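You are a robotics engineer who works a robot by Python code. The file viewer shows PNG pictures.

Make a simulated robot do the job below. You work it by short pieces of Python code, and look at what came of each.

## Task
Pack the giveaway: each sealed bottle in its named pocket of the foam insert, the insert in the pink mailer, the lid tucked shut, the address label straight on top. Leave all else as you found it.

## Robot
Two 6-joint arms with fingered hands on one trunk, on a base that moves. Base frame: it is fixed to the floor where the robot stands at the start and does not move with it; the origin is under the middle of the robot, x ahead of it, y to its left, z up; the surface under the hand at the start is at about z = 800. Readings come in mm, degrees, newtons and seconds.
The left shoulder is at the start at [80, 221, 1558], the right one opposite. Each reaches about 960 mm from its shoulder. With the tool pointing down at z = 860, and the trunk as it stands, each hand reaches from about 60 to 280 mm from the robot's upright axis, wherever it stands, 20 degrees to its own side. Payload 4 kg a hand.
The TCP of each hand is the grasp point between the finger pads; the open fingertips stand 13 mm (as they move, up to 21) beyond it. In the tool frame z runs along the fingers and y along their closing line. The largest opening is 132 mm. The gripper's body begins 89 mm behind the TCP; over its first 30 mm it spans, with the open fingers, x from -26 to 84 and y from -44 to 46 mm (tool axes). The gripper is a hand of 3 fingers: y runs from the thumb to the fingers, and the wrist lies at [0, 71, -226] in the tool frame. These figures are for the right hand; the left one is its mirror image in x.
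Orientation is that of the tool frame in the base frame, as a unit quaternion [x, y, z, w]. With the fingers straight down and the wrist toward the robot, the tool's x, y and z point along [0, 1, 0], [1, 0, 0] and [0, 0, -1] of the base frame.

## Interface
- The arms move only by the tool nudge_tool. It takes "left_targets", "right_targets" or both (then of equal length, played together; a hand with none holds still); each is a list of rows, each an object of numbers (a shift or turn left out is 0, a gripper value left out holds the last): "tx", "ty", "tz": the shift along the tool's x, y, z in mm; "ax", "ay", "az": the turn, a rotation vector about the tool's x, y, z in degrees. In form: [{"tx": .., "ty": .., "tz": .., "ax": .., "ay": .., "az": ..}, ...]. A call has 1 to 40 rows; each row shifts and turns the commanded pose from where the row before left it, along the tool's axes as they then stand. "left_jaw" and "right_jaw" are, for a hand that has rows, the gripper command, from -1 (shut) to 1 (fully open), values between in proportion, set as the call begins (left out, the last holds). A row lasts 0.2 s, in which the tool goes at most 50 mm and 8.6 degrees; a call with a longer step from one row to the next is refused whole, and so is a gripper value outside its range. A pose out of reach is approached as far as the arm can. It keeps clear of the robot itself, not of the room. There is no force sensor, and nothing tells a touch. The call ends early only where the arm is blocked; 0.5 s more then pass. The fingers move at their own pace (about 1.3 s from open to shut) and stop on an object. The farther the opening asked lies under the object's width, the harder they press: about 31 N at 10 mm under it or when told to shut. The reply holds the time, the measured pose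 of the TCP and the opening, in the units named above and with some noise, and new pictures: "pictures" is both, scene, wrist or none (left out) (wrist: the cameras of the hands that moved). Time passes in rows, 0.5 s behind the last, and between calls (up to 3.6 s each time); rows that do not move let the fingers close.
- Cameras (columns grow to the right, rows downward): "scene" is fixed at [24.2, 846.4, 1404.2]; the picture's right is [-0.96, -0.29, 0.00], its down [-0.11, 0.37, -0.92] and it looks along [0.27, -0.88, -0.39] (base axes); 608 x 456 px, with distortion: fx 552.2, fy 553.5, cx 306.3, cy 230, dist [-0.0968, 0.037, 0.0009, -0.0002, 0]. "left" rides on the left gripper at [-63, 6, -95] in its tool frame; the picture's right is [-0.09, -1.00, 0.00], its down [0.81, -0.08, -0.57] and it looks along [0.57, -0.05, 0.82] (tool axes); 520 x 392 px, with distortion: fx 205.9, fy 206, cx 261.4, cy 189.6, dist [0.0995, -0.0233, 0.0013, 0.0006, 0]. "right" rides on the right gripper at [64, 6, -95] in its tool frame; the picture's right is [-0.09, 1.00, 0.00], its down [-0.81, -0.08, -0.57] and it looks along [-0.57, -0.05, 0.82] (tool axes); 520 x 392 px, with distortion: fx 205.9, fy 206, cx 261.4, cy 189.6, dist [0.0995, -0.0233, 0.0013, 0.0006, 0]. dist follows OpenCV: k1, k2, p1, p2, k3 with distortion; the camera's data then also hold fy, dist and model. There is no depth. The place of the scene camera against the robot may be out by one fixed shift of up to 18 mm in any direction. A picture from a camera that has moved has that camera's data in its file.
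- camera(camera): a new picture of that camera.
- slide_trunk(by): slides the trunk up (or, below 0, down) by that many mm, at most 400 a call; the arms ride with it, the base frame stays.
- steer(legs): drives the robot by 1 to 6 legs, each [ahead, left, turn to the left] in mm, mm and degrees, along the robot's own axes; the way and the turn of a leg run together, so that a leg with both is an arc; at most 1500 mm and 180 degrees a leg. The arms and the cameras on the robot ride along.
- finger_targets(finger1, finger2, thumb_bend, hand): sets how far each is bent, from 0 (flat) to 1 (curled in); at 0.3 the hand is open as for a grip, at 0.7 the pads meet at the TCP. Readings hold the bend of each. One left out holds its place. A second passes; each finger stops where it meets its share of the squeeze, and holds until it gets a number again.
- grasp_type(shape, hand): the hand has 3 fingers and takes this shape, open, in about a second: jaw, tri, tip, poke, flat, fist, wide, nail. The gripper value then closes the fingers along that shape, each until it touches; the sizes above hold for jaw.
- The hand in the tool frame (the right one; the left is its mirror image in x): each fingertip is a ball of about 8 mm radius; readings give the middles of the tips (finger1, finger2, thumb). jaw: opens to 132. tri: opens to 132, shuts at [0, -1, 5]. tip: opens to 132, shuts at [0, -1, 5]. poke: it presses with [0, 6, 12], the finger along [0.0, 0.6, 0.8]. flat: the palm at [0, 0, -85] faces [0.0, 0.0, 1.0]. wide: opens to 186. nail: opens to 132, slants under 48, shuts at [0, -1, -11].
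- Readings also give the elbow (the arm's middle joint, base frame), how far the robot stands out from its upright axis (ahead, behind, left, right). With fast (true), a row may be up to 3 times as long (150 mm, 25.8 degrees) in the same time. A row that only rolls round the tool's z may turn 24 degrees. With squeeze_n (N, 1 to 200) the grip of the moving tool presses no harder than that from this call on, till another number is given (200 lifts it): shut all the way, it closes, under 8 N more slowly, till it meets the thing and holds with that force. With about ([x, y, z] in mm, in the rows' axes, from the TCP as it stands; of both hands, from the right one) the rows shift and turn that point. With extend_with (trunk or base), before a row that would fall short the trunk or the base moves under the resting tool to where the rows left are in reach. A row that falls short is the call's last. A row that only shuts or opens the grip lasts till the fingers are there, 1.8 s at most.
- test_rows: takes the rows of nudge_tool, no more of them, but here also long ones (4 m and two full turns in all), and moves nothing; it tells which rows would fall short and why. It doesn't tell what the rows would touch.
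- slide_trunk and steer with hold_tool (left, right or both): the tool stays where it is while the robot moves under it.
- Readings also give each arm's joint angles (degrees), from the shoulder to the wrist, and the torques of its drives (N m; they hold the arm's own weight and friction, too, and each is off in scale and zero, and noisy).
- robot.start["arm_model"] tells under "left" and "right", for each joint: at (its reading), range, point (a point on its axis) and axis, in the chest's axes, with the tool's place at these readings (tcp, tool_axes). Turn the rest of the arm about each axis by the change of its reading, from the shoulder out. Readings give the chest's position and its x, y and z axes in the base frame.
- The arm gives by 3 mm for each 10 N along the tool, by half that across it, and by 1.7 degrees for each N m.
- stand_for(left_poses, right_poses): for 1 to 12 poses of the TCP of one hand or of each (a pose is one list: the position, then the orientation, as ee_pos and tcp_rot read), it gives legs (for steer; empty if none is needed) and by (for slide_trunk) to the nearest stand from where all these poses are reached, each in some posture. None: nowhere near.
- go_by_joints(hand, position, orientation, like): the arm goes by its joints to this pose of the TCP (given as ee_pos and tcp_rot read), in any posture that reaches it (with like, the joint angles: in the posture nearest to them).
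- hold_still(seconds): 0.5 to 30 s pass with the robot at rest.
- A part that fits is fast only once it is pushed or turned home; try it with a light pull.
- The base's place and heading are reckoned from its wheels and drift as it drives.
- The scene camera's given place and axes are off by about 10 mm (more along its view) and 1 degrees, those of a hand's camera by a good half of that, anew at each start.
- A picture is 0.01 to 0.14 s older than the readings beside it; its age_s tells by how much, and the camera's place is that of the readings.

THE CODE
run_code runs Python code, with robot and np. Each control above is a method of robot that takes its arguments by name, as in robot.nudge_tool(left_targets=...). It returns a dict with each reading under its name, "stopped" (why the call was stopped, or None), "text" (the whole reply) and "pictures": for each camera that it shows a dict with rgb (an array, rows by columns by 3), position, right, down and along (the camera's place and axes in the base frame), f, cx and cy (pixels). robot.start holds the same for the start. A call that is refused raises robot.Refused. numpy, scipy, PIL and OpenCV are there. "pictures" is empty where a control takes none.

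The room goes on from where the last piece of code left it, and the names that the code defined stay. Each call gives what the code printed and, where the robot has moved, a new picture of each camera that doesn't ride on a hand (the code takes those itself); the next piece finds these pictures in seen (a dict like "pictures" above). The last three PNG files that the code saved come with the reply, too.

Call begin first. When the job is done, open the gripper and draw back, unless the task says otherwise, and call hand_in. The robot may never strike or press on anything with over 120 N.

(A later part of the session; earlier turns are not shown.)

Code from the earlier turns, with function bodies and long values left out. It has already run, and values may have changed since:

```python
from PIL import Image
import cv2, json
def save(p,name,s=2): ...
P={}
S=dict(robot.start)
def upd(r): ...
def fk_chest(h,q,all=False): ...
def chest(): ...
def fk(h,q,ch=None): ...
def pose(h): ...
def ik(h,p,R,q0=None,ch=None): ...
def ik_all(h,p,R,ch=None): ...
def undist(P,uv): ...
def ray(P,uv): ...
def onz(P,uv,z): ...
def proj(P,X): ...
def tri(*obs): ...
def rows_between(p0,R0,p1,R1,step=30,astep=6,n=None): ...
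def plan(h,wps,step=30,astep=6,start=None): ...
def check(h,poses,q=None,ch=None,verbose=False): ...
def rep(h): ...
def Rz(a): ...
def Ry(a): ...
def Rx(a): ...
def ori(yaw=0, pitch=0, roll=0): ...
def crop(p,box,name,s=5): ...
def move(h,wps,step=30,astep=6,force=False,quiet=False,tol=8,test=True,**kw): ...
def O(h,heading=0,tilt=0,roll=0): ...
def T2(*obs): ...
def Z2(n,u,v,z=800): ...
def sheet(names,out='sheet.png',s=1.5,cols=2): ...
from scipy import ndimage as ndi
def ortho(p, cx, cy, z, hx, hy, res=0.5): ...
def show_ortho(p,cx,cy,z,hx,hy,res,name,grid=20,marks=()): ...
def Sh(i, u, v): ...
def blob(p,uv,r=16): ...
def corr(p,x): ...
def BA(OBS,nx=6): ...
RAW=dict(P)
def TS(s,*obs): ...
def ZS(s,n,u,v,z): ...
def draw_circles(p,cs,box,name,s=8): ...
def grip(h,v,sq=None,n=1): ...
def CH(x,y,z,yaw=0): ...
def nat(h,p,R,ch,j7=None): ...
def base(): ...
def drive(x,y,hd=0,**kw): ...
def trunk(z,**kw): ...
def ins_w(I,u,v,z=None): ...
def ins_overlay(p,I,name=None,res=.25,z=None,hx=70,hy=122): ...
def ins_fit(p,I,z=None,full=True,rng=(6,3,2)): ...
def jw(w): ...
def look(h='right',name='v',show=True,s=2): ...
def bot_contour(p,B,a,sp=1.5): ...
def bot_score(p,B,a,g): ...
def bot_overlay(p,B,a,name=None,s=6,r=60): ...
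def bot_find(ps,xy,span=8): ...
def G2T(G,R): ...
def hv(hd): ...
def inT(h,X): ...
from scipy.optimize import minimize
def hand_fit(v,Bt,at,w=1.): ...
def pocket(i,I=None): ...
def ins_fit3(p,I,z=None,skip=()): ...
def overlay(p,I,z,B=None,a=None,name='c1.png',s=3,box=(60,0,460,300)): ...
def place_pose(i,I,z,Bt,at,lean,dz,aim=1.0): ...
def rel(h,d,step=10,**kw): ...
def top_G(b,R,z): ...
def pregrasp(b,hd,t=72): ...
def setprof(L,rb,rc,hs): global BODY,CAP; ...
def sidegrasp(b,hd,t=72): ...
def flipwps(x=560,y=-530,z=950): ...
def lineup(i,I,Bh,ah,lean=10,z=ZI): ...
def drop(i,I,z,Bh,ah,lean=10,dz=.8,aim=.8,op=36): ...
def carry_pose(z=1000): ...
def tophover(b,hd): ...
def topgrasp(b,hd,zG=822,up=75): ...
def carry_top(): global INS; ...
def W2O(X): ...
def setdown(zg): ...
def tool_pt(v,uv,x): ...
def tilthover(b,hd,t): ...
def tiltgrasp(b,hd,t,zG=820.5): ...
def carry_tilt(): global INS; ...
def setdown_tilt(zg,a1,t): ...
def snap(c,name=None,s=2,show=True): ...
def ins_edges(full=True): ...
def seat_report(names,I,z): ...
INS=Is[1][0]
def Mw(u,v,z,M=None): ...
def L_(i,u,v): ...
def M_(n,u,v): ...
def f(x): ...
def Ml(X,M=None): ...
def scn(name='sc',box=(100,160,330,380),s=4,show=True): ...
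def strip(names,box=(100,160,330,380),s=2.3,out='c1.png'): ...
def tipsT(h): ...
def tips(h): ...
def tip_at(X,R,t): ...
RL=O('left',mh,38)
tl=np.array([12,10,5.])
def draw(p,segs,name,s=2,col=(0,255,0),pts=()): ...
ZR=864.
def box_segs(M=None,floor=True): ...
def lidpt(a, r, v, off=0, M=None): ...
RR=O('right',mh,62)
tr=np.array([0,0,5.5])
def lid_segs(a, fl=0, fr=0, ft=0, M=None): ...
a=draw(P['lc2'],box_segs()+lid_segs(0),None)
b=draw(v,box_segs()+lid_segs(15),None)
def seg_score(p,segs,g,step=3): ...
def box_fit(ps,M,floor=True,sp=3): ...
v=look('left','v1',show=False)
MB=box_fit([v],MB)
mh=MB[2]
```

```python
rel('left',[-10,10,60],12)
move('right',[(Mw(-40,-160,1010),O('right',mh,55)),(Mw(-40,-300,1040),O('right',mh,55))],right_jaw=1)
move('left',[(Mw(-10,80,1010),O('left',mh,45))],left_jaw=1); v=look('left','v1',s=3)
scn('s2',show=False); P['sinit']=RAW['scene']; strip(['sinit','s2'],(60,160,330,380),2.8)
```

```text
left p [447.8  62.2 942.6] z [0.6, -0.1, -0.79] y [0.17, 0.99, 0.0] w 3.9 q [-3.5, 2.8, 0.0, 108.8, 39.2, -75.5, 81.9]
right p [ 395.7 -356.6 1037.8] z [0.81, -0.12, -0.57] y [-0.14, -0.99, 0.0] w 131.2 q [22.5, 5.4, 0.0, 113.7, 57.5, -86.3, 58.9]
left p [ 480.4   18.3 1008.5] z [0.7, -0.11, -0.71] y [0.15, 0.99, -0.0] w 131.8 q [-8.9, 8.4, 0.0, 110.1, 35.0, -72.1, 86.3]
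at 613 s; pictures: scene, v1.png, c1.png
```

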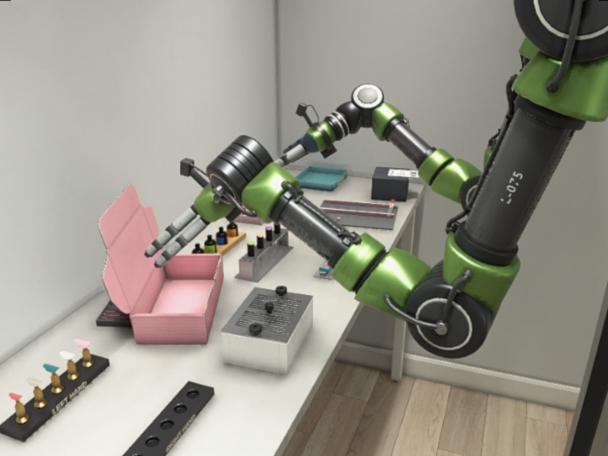

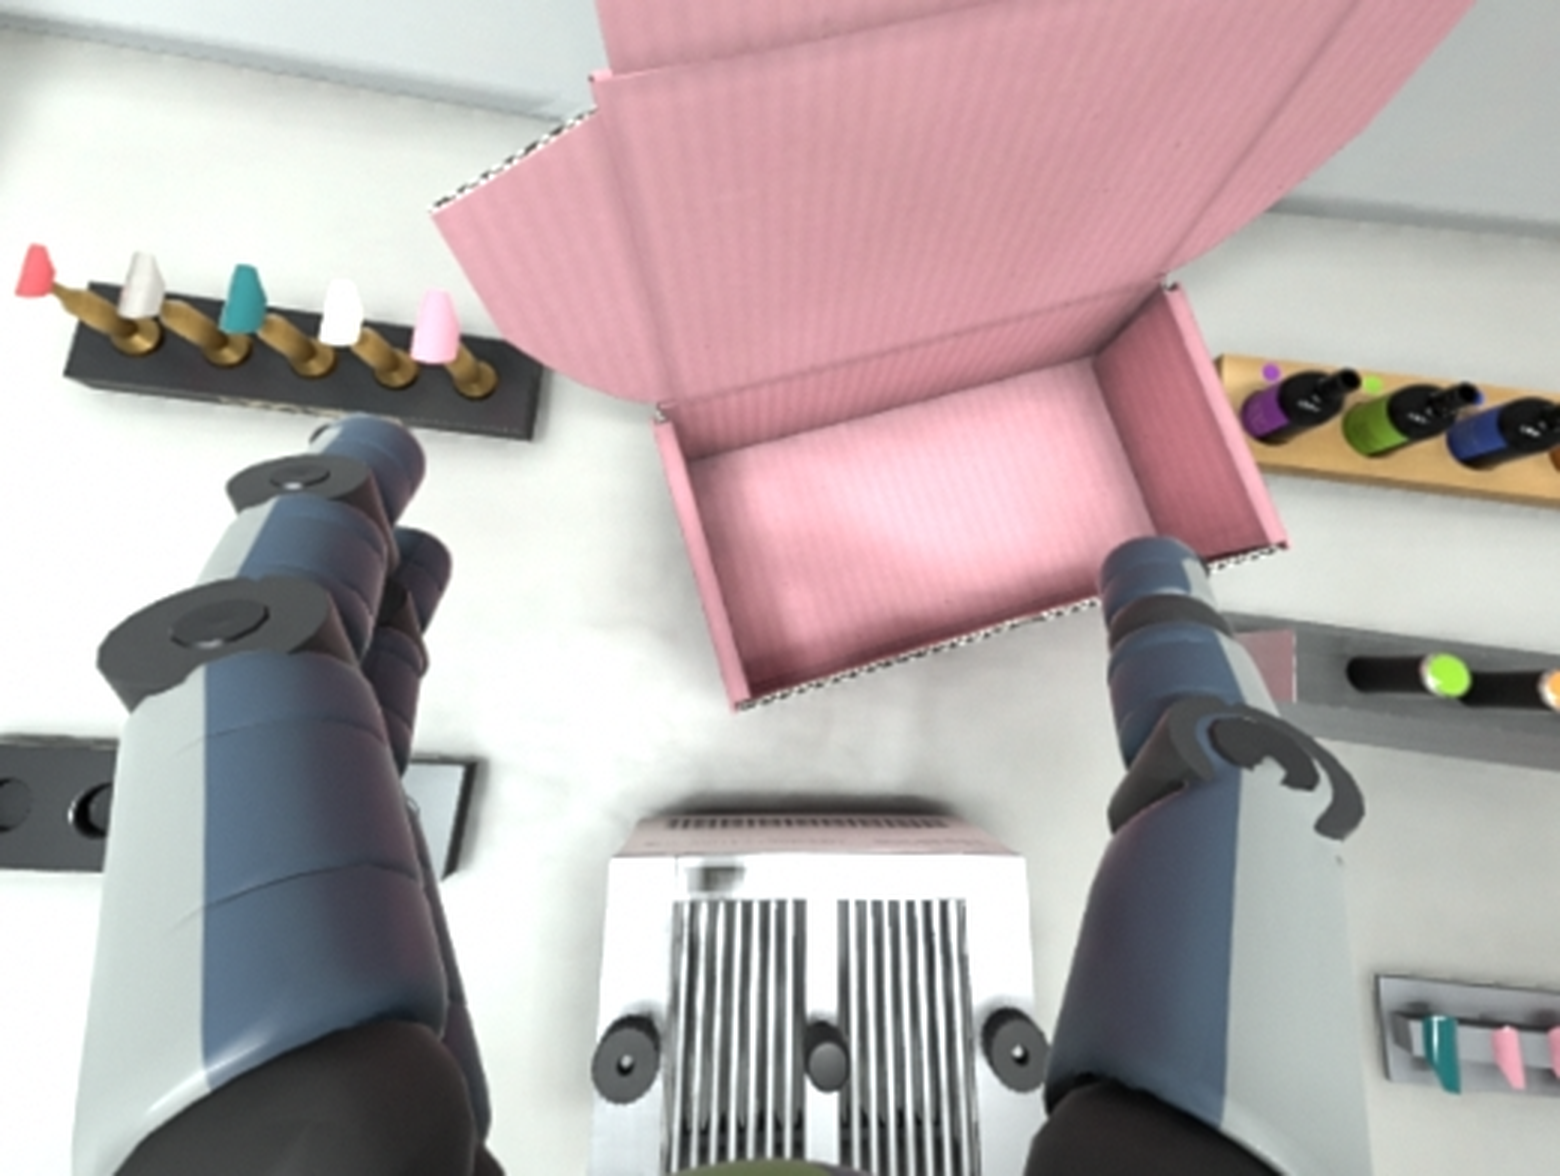

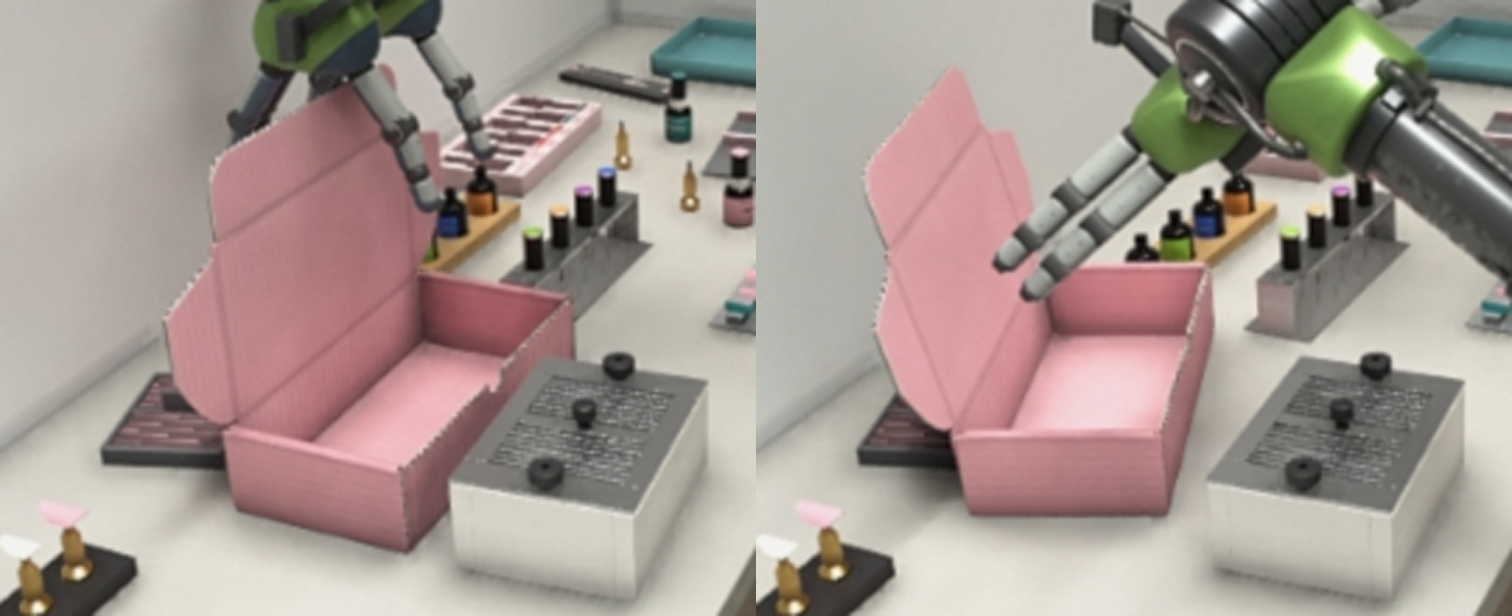

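```python
MB0=np.array([474.5,-66.,-9.4])
c=[ZS(3,'v1',u,w,ZR) for u,w in[(737,711),(1290,546),(1176,285),(657,420)]]; print(c)
d=c[0]-c[1]; h=np.degrees(np.arctan2(d[1],d[0]))-90; cc=(c[0]+c[1])/2+hv(h)*66
MB=box_fit([v],[cc[0],cc[1],h]); draw(v,box_segs()+lid_segs(15),'v1.png')
RP=O('left',MB[2],32)
move('left',[(G2T(Mw(-15,122,905),RP),RP)],left_jaw=jw(40)); grip('left',jw(36)); v=look('left','v2',show=False); MB=box_fit([v],MB,sp=1.5); draw(v,box_segs()+lid_segs(15),'v2.png');
```

```text
[array([445.4,  30.1, 864. ]), array([ 497.3, -215.9,  864. ]), array([ 624.1, -188.6,  864. ]), array([572.6,  56. , 864. ])]
box [534.7, -78.92, 11.86] 6.38
left p [493.6  34.9 911.2] z [0.52, 0.11, -0.85] y [-0.21, 0.98, 0.0] w 43.4 q [-11.9, 11.0, 0.0, 95.1, 20.9, -60.8, 108.8]
box [535.81, -79.06, 12.27] 4.9
at 616 s; pictures: scene, v1.png, v2.png
```

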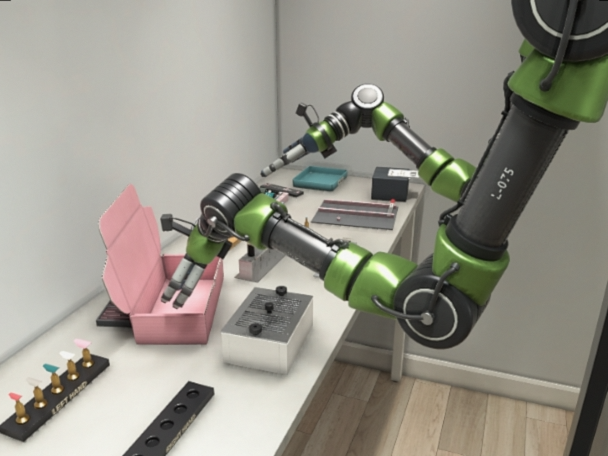

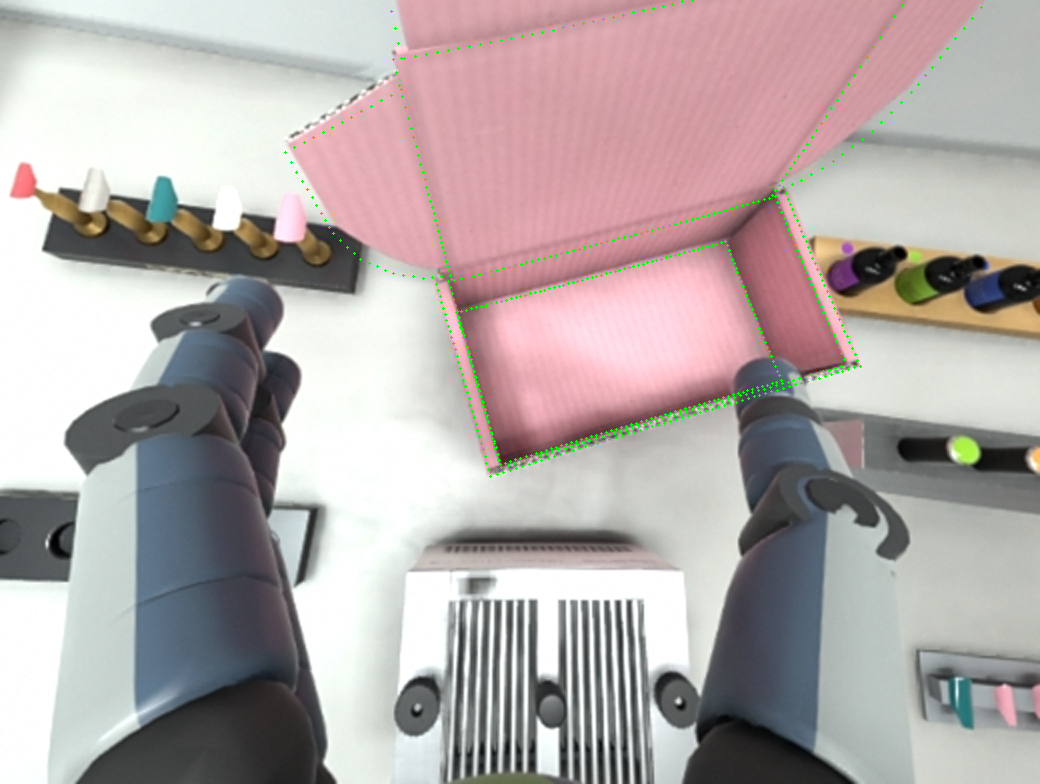

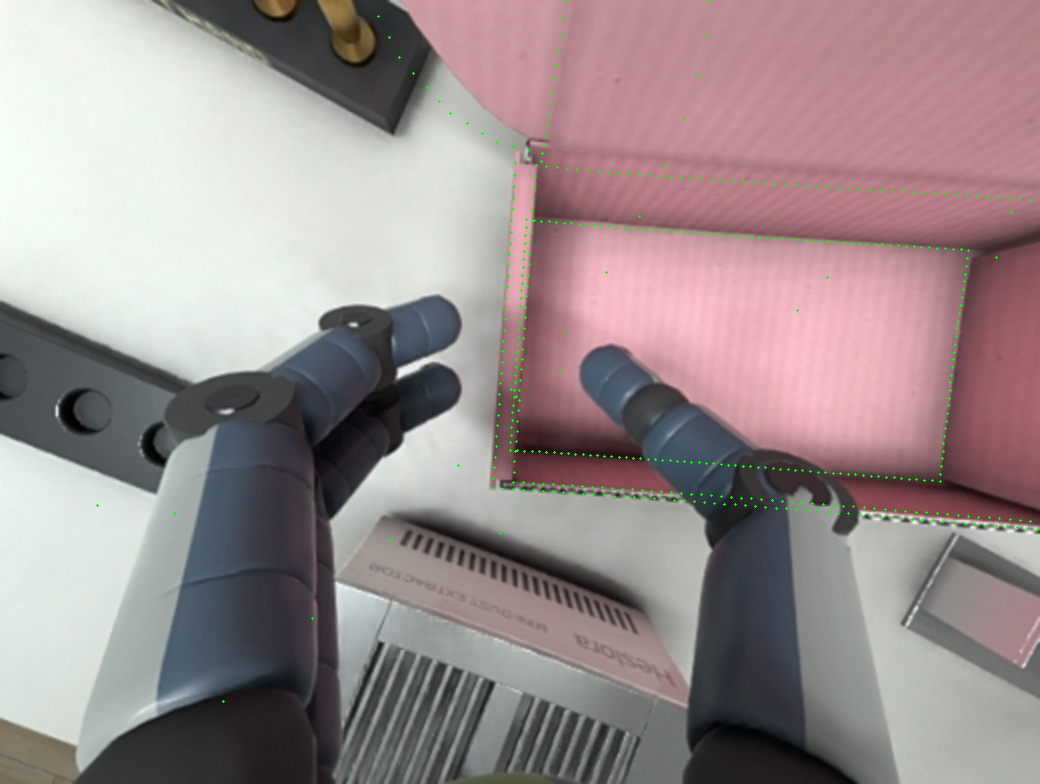

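```python
RP=O('left',MB[2],32)
move('left',[(G2T(Mw(-10,122,850),RP),RP)],step=10); print(grip('left',jw(20)),grip('left',-1,sq=7),tipsT('left'))
v=look('left','v1',show=False); MB=box_fit([v],MB,sp=1); p,R=pose('left'); pl=Ml(p); Rl=Rz(-MB[2])@R
tgt=np.r_[Mw(8,20,0,MB0)[:2],MB0[2]]
mid=MB+(tgt-MB)*.4; mid[:2]+=[0,10]
move('left',[(Mw(pl[0],pl[1],pl[2],M),Rz(M[2])@Rl,5,1.5) for M in(mid,tgt)],squeeze_n=12)
v=look('left','v1',show=False); MB=box_fit([v],tgt,sp=3); draw(v,box_segs()+lid_segs(15),'v1.png'); print(tgt)
```

```text
left p [496.   36.  853.8] z [0.52, 0.11, -0.85] y [-0.21, 0.98, 0.0] w 35.2 q [-11.6, 10.7, 0.0, 86.1, 23.1, -52.2, 104.8]
17.5 6.2 [[-12.3  12.    5. ]
 [ 12.1  12.2   5.3]
 [  0.6 -10.5   4.1]]
box [533.95, -78.46, 11.58] 5.28
left p [491.   74.4 852.3] z [0.52, -0.08, -0.85] y [0.15, 0.99, 0.0] w 5.8 q [-1.0, 10.0, 0.0, 86.9, 41.8, -69.5, 74.8]
box [490.75, -48.08, -6.75] 4.77
[485.7 -47.6  -9.4]
at 625 s; pictures: scene, v1.png
```

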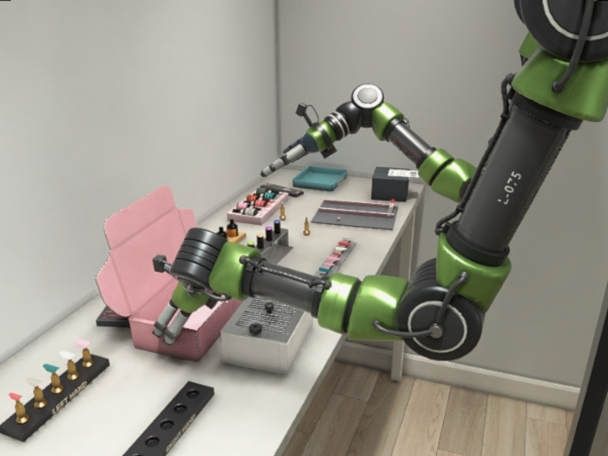

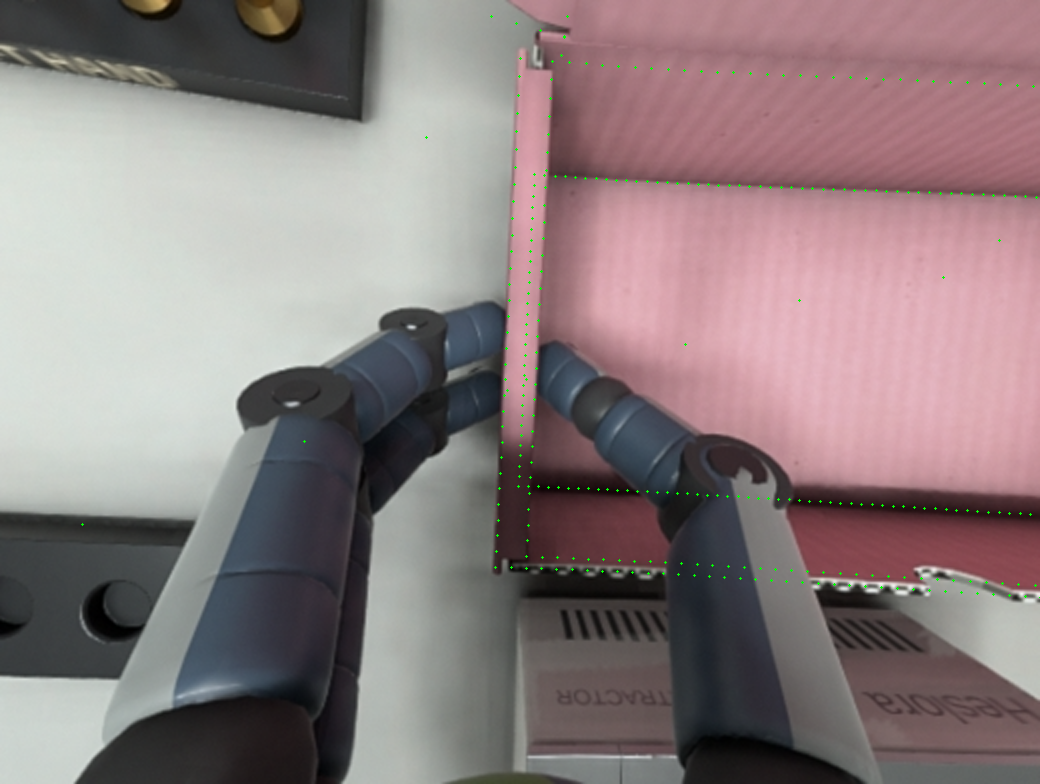

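```python
grip('left',jw(36)); rel('left',[-10,0,60],15); v=look('left','v1',show=False); MB=box_fit([v],MB,sp=1.5); mh=MB[2]
move('left',[(Mw(-120,260,1020),O('left',mh+10,60)),(Mw(-280,480,1110),O('left',mh+35,70))],left_jaw=1)
BH=-8.0
def stand(X,rel_,hd=None):
    hd=BH if hd is None else hd; return np.array(X[:2],float)-(Rz(hd)@np.r_[rel_,0])[:2]
for r_ in((620,-350),(620,-420),(580,-420),(560,-480)):
    b_=stand(MB,r_); ch=CH(b_[0],b_[1],1405,BH)
    print(r_,[(lambda a:(a[0].round(0).tolist(),round(a[1])))(nat('right',p,R,ch)) for p,R in((Mw(-60,-100,960),O('right',mh-90,0)),(Mw(-6,-100,920),O('right',mh-90,26)),(Mw(-6,-108,880),O('right',mh-90,26)))])
```

```text
left p [482.3  73.7 912.7] z [0.52, -0.07, -0.85] y [0.15, 0.99, 0.0] w 35.7 q [-1.1, 9.5, 0.0, 97.6, 39.8, -77.3, 81.8]
box [493.11, -48.16, -6.91] 5.11
NOT MOVED left hand would fall short: row 13, 14, 15, 16, 17 (row 13: the arm would meet the robot's body; short by 15.0 mm and 1.0 degrees; another posture of the arm reaches the last pose; with extend_with the robot looks for a place from which the rows are in reach)
left fingertips at the last pose, as now bent (base frame): [[268.0, 489.0, 1115.0], [261.0, 485.0, 1093.0], [288.0, 440.0, 1105.0]]
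Traceback (most recent call last):
  File "code96", line 3, in <module>
    move('left',[(Mw(-120,260,1020),O('left',mh+10,60)),(Mw(-280,480,1110),O('left',mh+35,70))],left_jaw=1)
    ~~~~^^^^^^^^^^^^^^^^^^^^^^^^^^^^^^^^^^^^^^^^^^^^^^^^^^^^^^^^^^^^^^^^^^^^^^^^^^^^^^^^^^^^^^^^^^^^^^^^^^^
  File "code7", line 11, in move
    print('NOT MOVED',t['text']); raise RuntimeError('test')
                                  ^^^^^^^^^^^^^^^^^^^^^^^^^^
RuntimeError: test
at 628 s; pictures: scene
```

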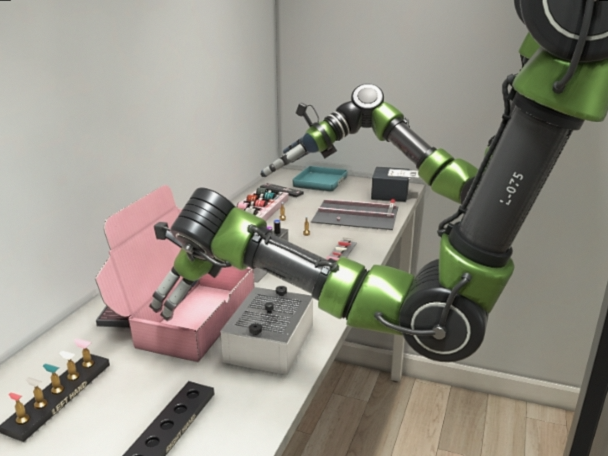

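```python
def Rb(x,y,z):
    b=base(); return np.r_[b[:2]+(Rz(b[2])@[x,y,0])[:2],z]
move('left',[(Mw(-90,240,1020),O('left',mh+5,55)),(Rb(470,420,1080),O('left',base()[2]+15,62))],left_jaw=1)
BH=-8.0
def stand(X,rel_,hd=None):
    hd=BH if hd is None else hd; return np.array(X[:2],float)-(Rz(hd)@np.r_[rel_,0])[:2]
for r_ in((620,-300),(620,-350),(620,-420),(580,-420),(560,-480)):
    b_=stand(MB,r_); ch=CH(b_[0],b_[1],1405,BH)
    print(r_,[(lambda a:(a[0].round(0).tolist(),round(a[1])))(nat('right',p,R,ch)) for p,R in((Mw(-60,-20,960),O('right',mh-90,0)),(Mw(-6,-100,920),O('right',mh-90,26)),(Mw(-6,-100,880),O('right',mh-90,26)))])
```

```text
left p [ 357.5  378.6 1079. ] z [0.88, 0.08, -0.47] y [-0.1, 1.0, -0.01] w 131.1 q [51.5, -9.9, 0.0, 132.9, 67.3, -93.3, 53.3]
(620, -300) [([14.0, 11.0, 0.0, 109.0, 10.0, -82.0, 167.0], 0), ([10.0, 15.0, 0.0, 92.0, -13.0, -63.0, 160.0], 0), ([10.0, 14.0, 0.0, 87.0, -14.0, -57.0, 162.0], 0)]
(620, -350) [([20.0, 13.0, 0.0, 106.0, 14.0, -82.0, 161.0], 0), ([16.0, 17.0, 0.0, 90.0, -9.0, -61.0, 154.0], 0), ([16.0, 16.0, 0.0, 84.0, -9.0, -55.0, 155.0], 0)]
(620, -420) [([28.0, 17.0, 0.0, 100.0, 19.0, -82.0, 154.0], 0), ([24.0, 21.0, 0.0, 85.0, -2.0, -59.0, 146.0], 0), ([24.0, 20.0, 0.0, 79.0, -3.0, -53.0, 146.0], 0)]
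(580, -420) [([31.0, 12.0, 0.0, 107.0, 20.0, -85.0, 152.0], 0), ([26.0, 15.0, 0.0, 93.0, -1.0, -61.0, 144.0], 0), ([26.0, 14.0, 0.0, 87.0, -1.0, -55.0, 144.0], 0)]
(560, -480) [([39.0, 15.0, 0.0, 104.0, 24.0, -87.0, 146.0], 0), ([33.0, 17.0, 0.0, 90.0, 5.0, -61.0, 136.0], 0), ([33.0, 16.0, 0.0, 85.0, 6.0, -55.0, 135.0], 0)]
at 632 s; pictures: scene
```

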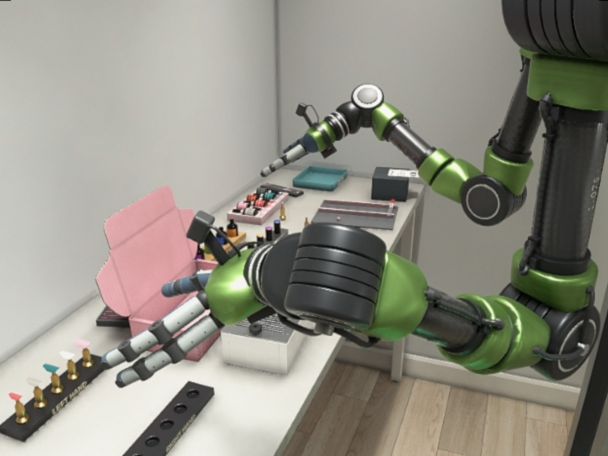

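```python
move('right',[(Rb(550,-300,1010),O('right',base()[2],48))])
s_=stand(INS,(635,-320)); drive(s_[0],s_[1],BH); rep('right')
move('right',[(ins_w(INS,-40,-10,930),O('right',INS[2]-10,35))]); v=look(name='v1',show=False); INS=ins_fit(v,INS,rng=(25,3)); INS=ins_fit(v,INS,rng=(4,1.5)); INS,z=ins_fit3(v,INS); ins_overlay(v,INS,'o.png')
RG=O('right',INS[2]-90,0)
move('right',[(ins_w(INS,-5,-30,905),O('right',INS[2]-60,18)),(ins_w(INS,-.5,-32,868),RG)],right_jaw=jw(122)); v=look(name='v1',show=False); INS,z=ins_fit3(v,INS); overlay(v,INS,z,box=(0,0,520,392),s=2); print(z)
```

```text
right p [ 320.7 -343.8 1010. ] z [0.74, -0.12, -0.66] y [-0.16, -0.99, -0.0] w 131.2 q [25.8, -3.0, 0.0, 122.0, 56.1, -92.5, 62.4]
base [ -48.5 -237.9   -8.6] None [-46.3, -240.2, 1404.5]
right p [ 454.1 -613.1 1010.4] z [0.74, -0.11, -0.67] y [-0.15, -0.99, 0.0] w 131.2 q [25.8, -3.0, 0.0, 122.1, 56.1, -92.6, 62.5]
right p [ 496.1 -653.6  931. ] z [0.55, -0.17, -0.82] y [-0.29, -0.96, 0.0] w 131.2 q [22.6, 5.8, 0.0, 104.2, 47.0, -87.9, 70.5]
insert [530.82, -650.91, -7.66, 823.67] 8.25
right p [ 526.1 -682.3  866.5] z [0.0, -0.0, -1.0] y [-0.99, 0.14, -0.0] w 121.4 q [15.4, 18.5, 0.0, 83.3, 11.4, -63.3, 162.3]
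insert [531.38, -650.75, -7.74, 822.25] 7.58
822.2468641565316
at 642 s; pictures: scene, o.png, c1.png
```

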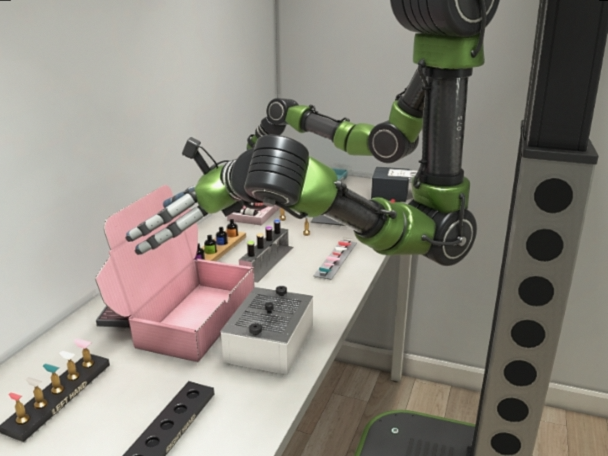

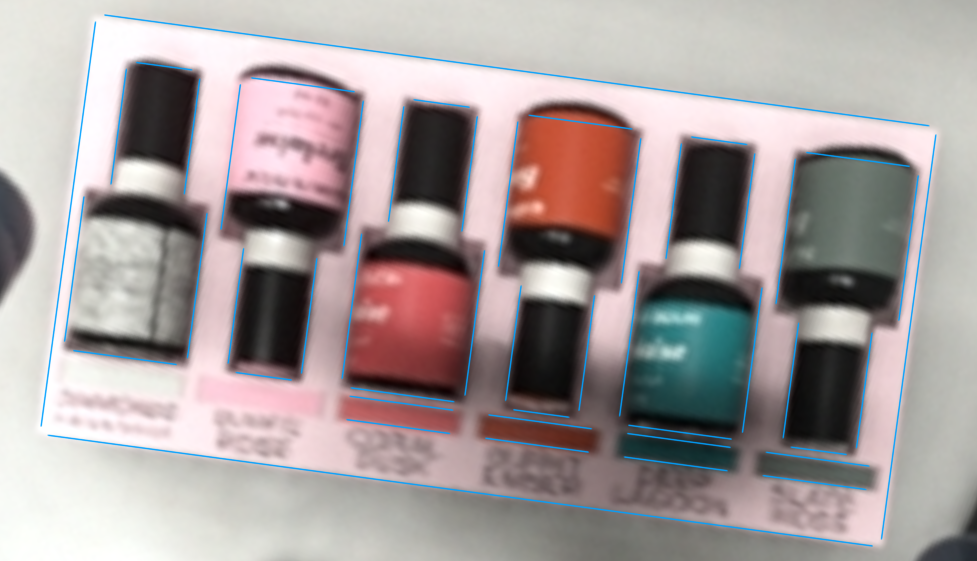

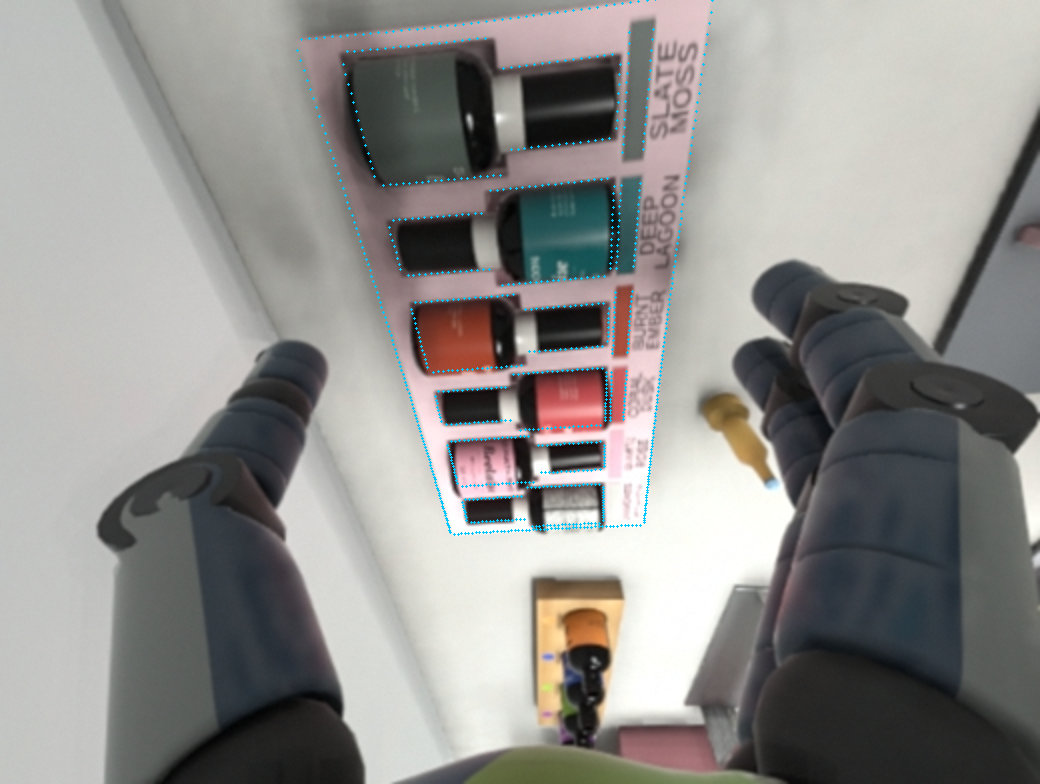

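```python
import inspect
print(rep('right'),rep('left'),base())
print(S.keys())
look('right','r0',True,2)
```

```text
right p [ 526.2 -681.8  866.2] z [0.0, -0.0, -1.0] y [-0.99, 0.14, -0.0] w 121.4 q [15.4, 18.5, 0.0, 83.3, 11.4, -63.3, 162.3]
left p [ 476.9  110.1 1077.6] z [0.88, 0.1, -0.47] y [-0.12, 0.99, -0.01] w 131.1 q [51.5, -10.0, 0.0, 133.0, 67.3, -93.2, 53.4]
None None [ -48.5 -237.9   -8.6]
dict_keys(['stopped', 'text', 'time_s', 'left_ee_pos', 'left_tcp_rot', 'left_grip_width', 'left_shape', 'left_bend', 'left_fingertips', 'left_joint angles', 'left_joint torques', 'left_elbow', 'right_ee_pos', 'right_tcp_rot', 'right_grip_width', 'right_shape', 'right_bend', 'right_fingertips', 'right_joint angles', 'right_joint torques', 'right_elbow', 'trunk travel left (down, up)', 'robot x, y, heading', 'stands out', 'chest position', 'chest axes', 'pictures', 'arm_model', 'right hand out of reach, approached as far as the arm can', "right joints allow a turn about the tool's z of", "left joints allow a turn about the tool's z of", 'taken'])
at 642 s; pictures: scene, r0.png
```

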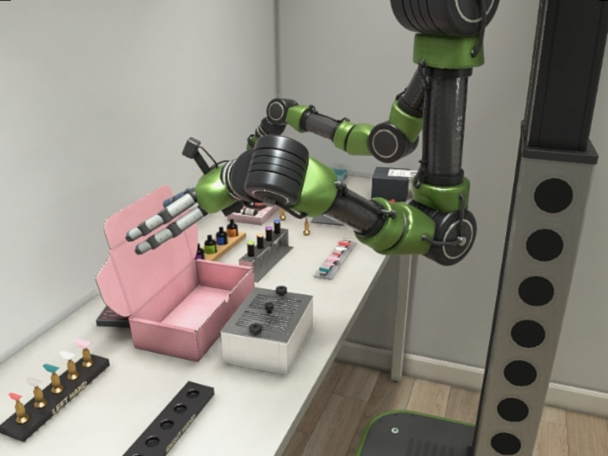

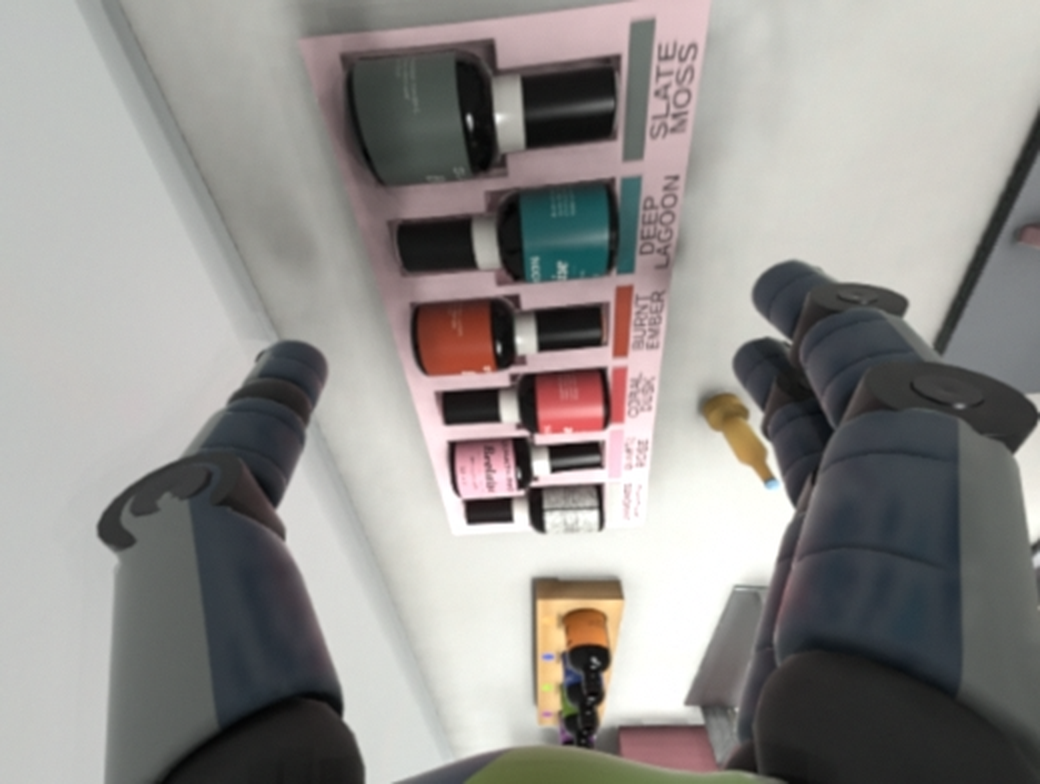

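```python
p,R=pose('right'); print(tipsT('right'))
move('right',[(np.array([p[0],p[1],835]),RG,15)])
look('right','g0',False)
print(ins_fit3(P['g0'],INS))
move('right',[(np.array([p[0],p[1],819.5]),RG,8)])
look('right','g1',True)
print(tips('right'))
```

```text
[[ 11.9  69.4   5.6]
 [-12.   68.8   6.4]
 [  0.1 -70.1   3.9]]
right p [ 525.9 -682.8  836.3] z [-0.0, 0.0, -1.0] y [-0.99, 0.13, 0.0] w 121.4 q [15.5, 18.4, 0.0, 78.3, 12.4, -58.6, 161.0]
insert [530.36, -650.52, -7.58, 821.55] 6.92
(array([ 530.4, -650.5,   -7.6]), np.float64(821.554054227571))
right p [ 526.5 -684.1  820.1] z [-0.0, -0.0, -1.0] y [-0.99, 0.12, 0.0] w 121.4 q [15.4, 18.5, 0.0, 75.5, 12.7, -55.9, 159.7]
[[ 455.8 -685.8  813.6]
 [ 459.4 -662.1  812.6]
 [ 595.7 -691.4  815. ]]
at 645 s; pictures: scene, g1.png
```

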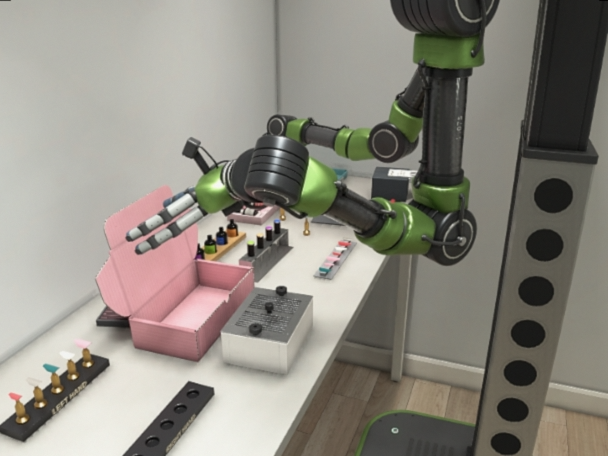

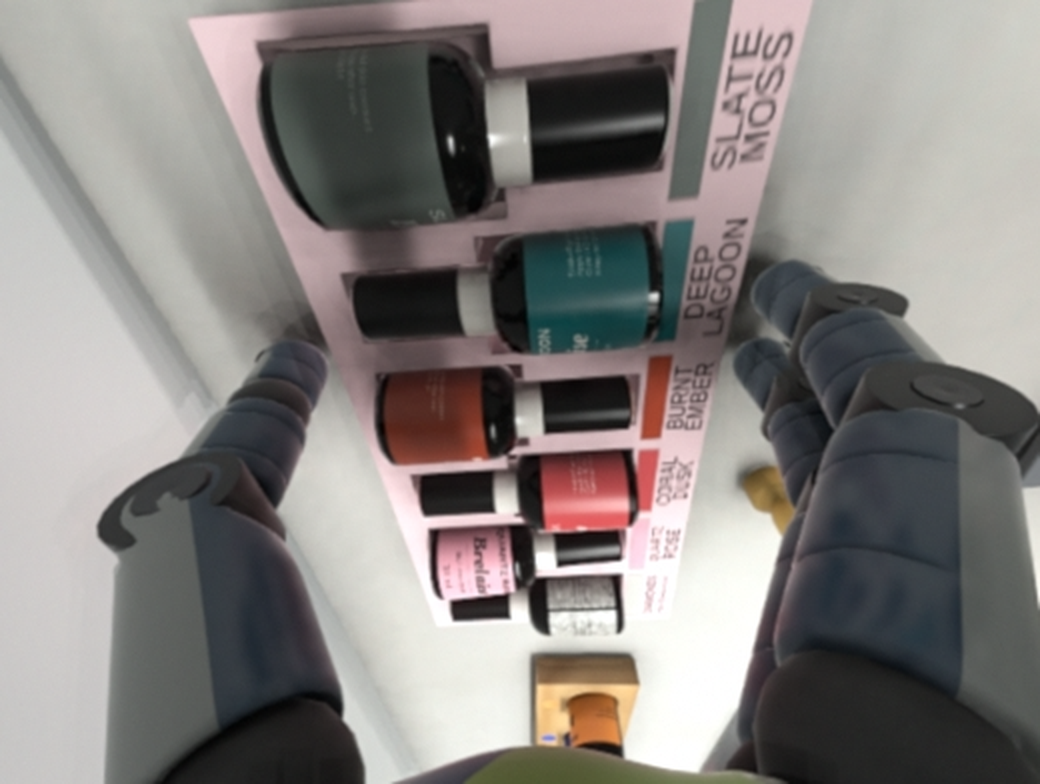

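```python
grip('right',jw(106),sq=28)
grip('right',jw(88),sq=28,n=3)
print(rep('right'),tipsT('right'))
look('right','g2',False)
print(ins_fit3(P['g2'],INS))
rel('right',np.array([0,0,8.]),4)
look('right','g3',False)
print(tipsT('right'))
sheet(['g2','g3'],s=1.5)
```

```text
right p [ 526.7 -684.6  820.2] z [-0.0, -0.01, -1.0] y [-0.99, 0.12, 0.0] w 99.6 q [15.5, 18.6, 0.0, 75.4, 12.7, -55.9, 159.7]
None [[ 12.4  59.2   4.9]
 [-12.   58.    4.4]
 [  0.5 -58.3   4.8]]
insert [530.55, -649.96, -7.73, 821.13] 6.41
(array([ 530.5, -650. ,   -7.7]), np.float64(821.1290936804783))
right p [ 527.2 -682.   828.6] z [-0.0, -0.0, -1.0] y [-0.99, 0.13, 0.0] w 99.5 q [15.4, 18.4, 0.0, 76.9, 12.3, -57.1, 160.1]
[[ 12.4  59.2   4.9]
 [-12.   58.    4.4]
 [  0.5 -58.3   4.8]]
at 650 s; pictures: scene, sheet.png
```

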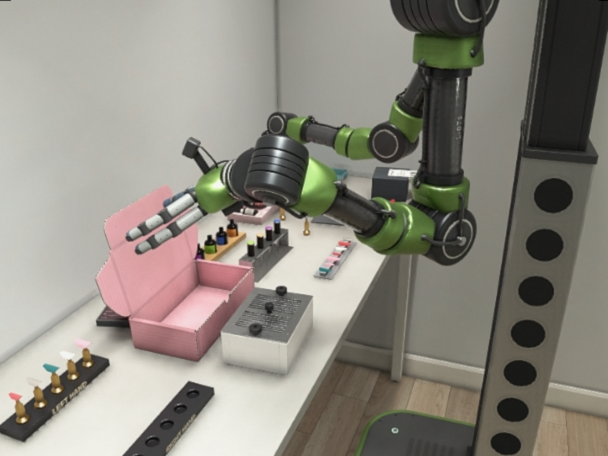

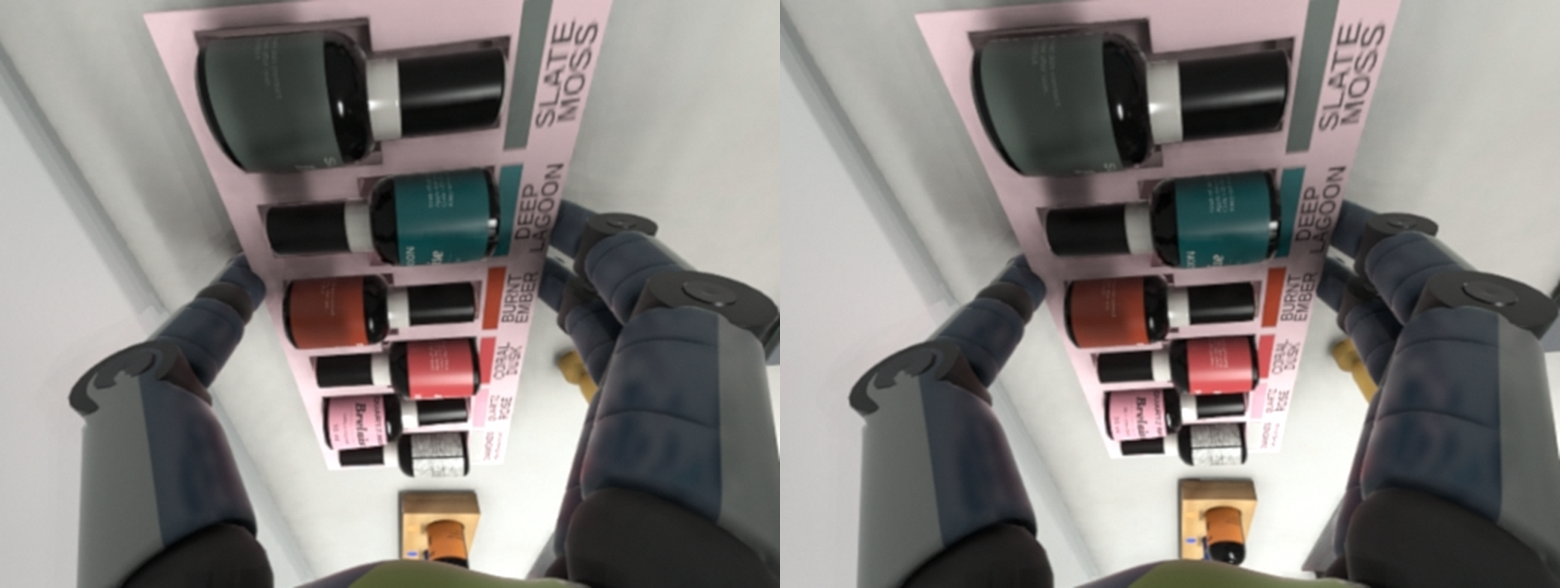

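```python
from scipy.spatial.transform import Rotation as Rot
_pts=[];_nr=[]
for a,b,k in ins_edges(True):
    if k=='o':
        a=a.copy();b=b.copy()
        if a[0]==53 and b[0]==53: a[0]=b[0]=52
    n=max(2,int(np.linalg.norm(b-a)/2)); d=(b-a)/np.linalg.norm(b-a)
    for t in np.linspace(0,1,n): _pts.append(np.r_[a+(b-a)*t,0]); _nr.append([d[1],-d[0],0])
IP=np.array(_pts);IN=np.array(_nr)
def I6R(x): return Rz(x[3])@Rx(x[4])@Ry(x[5])   # x: X,Y,Z(top centre),heading,tilt about u (+ = left end up), tilt about v
def ins_fit6(p,x0,n=10,sg=(1,1,1,.4,1.2,.6),free=(0,1,2,3,4,5),quiet=False):
    g=cv2.GaussianBlur(p['rgb'].astype(np.float32),(0,0),.7); x0=np.array(x0,float); free=list(free)
    W=lambda x,Q:Q@I6R(x).T+x[:3]
    uv=proj(p,W(x0,IP)); ok=(uv[:,0]>4)&(uv[:,0]<515)&(uv[:,1]>4)&(uv[:,1]<387)
    pts=IP[ok];nr=IN[ok]
    smp=lambda x:np.stack([ndi.map_coordinates(g[...,c],[x[:,1],x[:,0]],order=1,mode='nearest') for c in range(3)],1)
    def full(y):
        x=x0.copy(); x[free]=y; return x
    def sc_(y):
        x=full(y); q=proj(p,W(x,pts)); q2=proj(p,W(x,pts+.1*nr))
        n=q2-q; n/=np.linalg.norm(n,axis=1)[:,None]
        return -np.sqrt(np.linalg.norm(smp(q+.8*n)-smp(q-.8*n),axis=1)).mean()
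    best=None; sg=np.array(sg,float)[free]
    for k in range(n):
        y0=(x0[free] if best is None or k%2 else best.x)+(0 if k==0 else np.random.randn(len(free))*sg)
        s=minimize(sc_,y0,method='Nelder-Mead',options=dict(initial_simplex=np.vstack([y0,y0+np.diag(sg)]),xatol=.03,fatol=.001,maxfev=500))
        if best is None or s.fun<best.fun: best=s
    x=full(best.x)
    if not quiet: print('ins6',x.round(2).tolist(),round(-best.fun,2))
    return x
def ins_segs6(x):
    R=I6R(x); return [(R@np.r_[a,0]+x[:3],R@np.r_[b,0]+x[:3]) for a,b,k in ins_edges(True)]
x2=ins_fit6(P['g2'],[530.5,-650,821.5,-7.7,0,0])
x3=ins_fit6(P['g3'],[530.5,-648,828,-7.7,-3,0])
draw(P['g3'],ins_segs6(x3),'d.png')
```

```text
ins6 [530.17, -649.91, 820.9, -7.66, -0.52, -0.97] 6.55
ins6 [529.96, -649.59, 827.75, -7.66, -2.95, -0.98] 6.41
at 650 s; pictures: d.png
```

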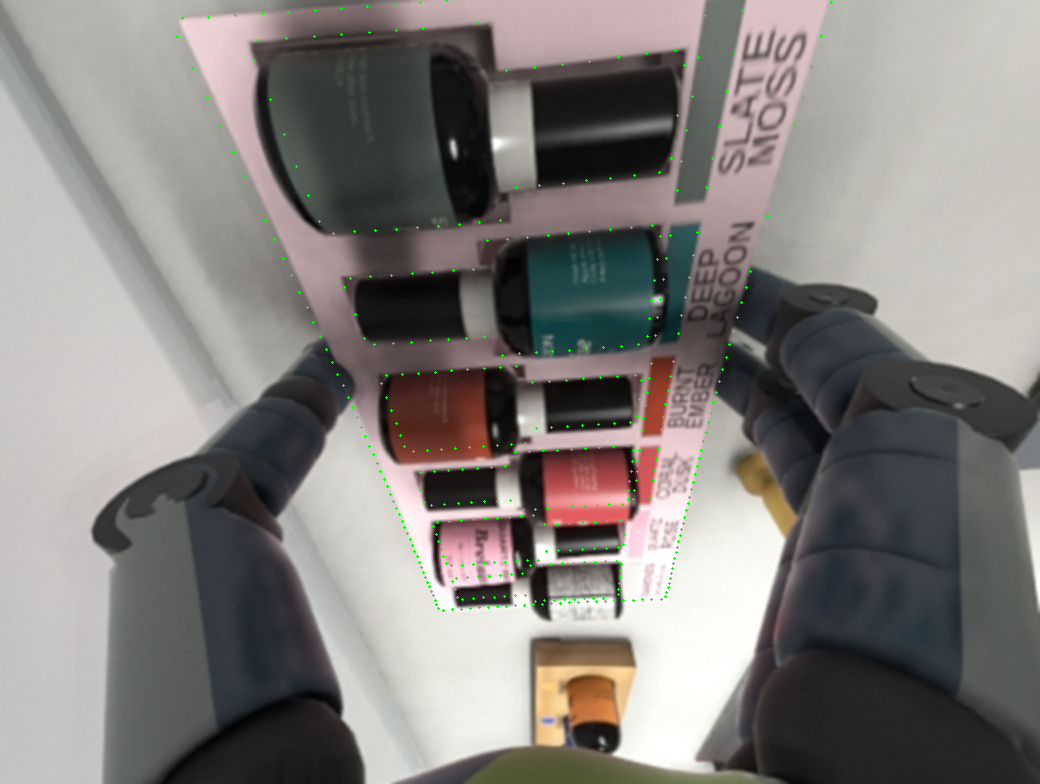

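```python
rel('right',np.array([0,0,7.]),3)
look('right','g4',False)
x4=ins_fit6(P['g4'],x3+[0,0,5,0,-1.5,0])
robot.hold_still(seconds=3)
look('right','g5',False)
x5=ins_fit6(P['g5'],x4)
sheet(['g4','g5'])
```

```text
right p [ 525.8 -682.5  833.4] z [0.0, 0.0, -1.0] y [-0.99, 0.13, 0.0] w 99.5 q [15.6, 18.3, 0.0, 78.2, 12.8, -58.2, 160.2]
ins6 [529.2, -650.47, 834.09, -7.69, -2.84, -0.93] 6.44
ins6 [529.25, -650.46, 834.1, -7.69, -2.84, -0.77] 6.45
at 655 s; pictures: scene, sheet.png
```

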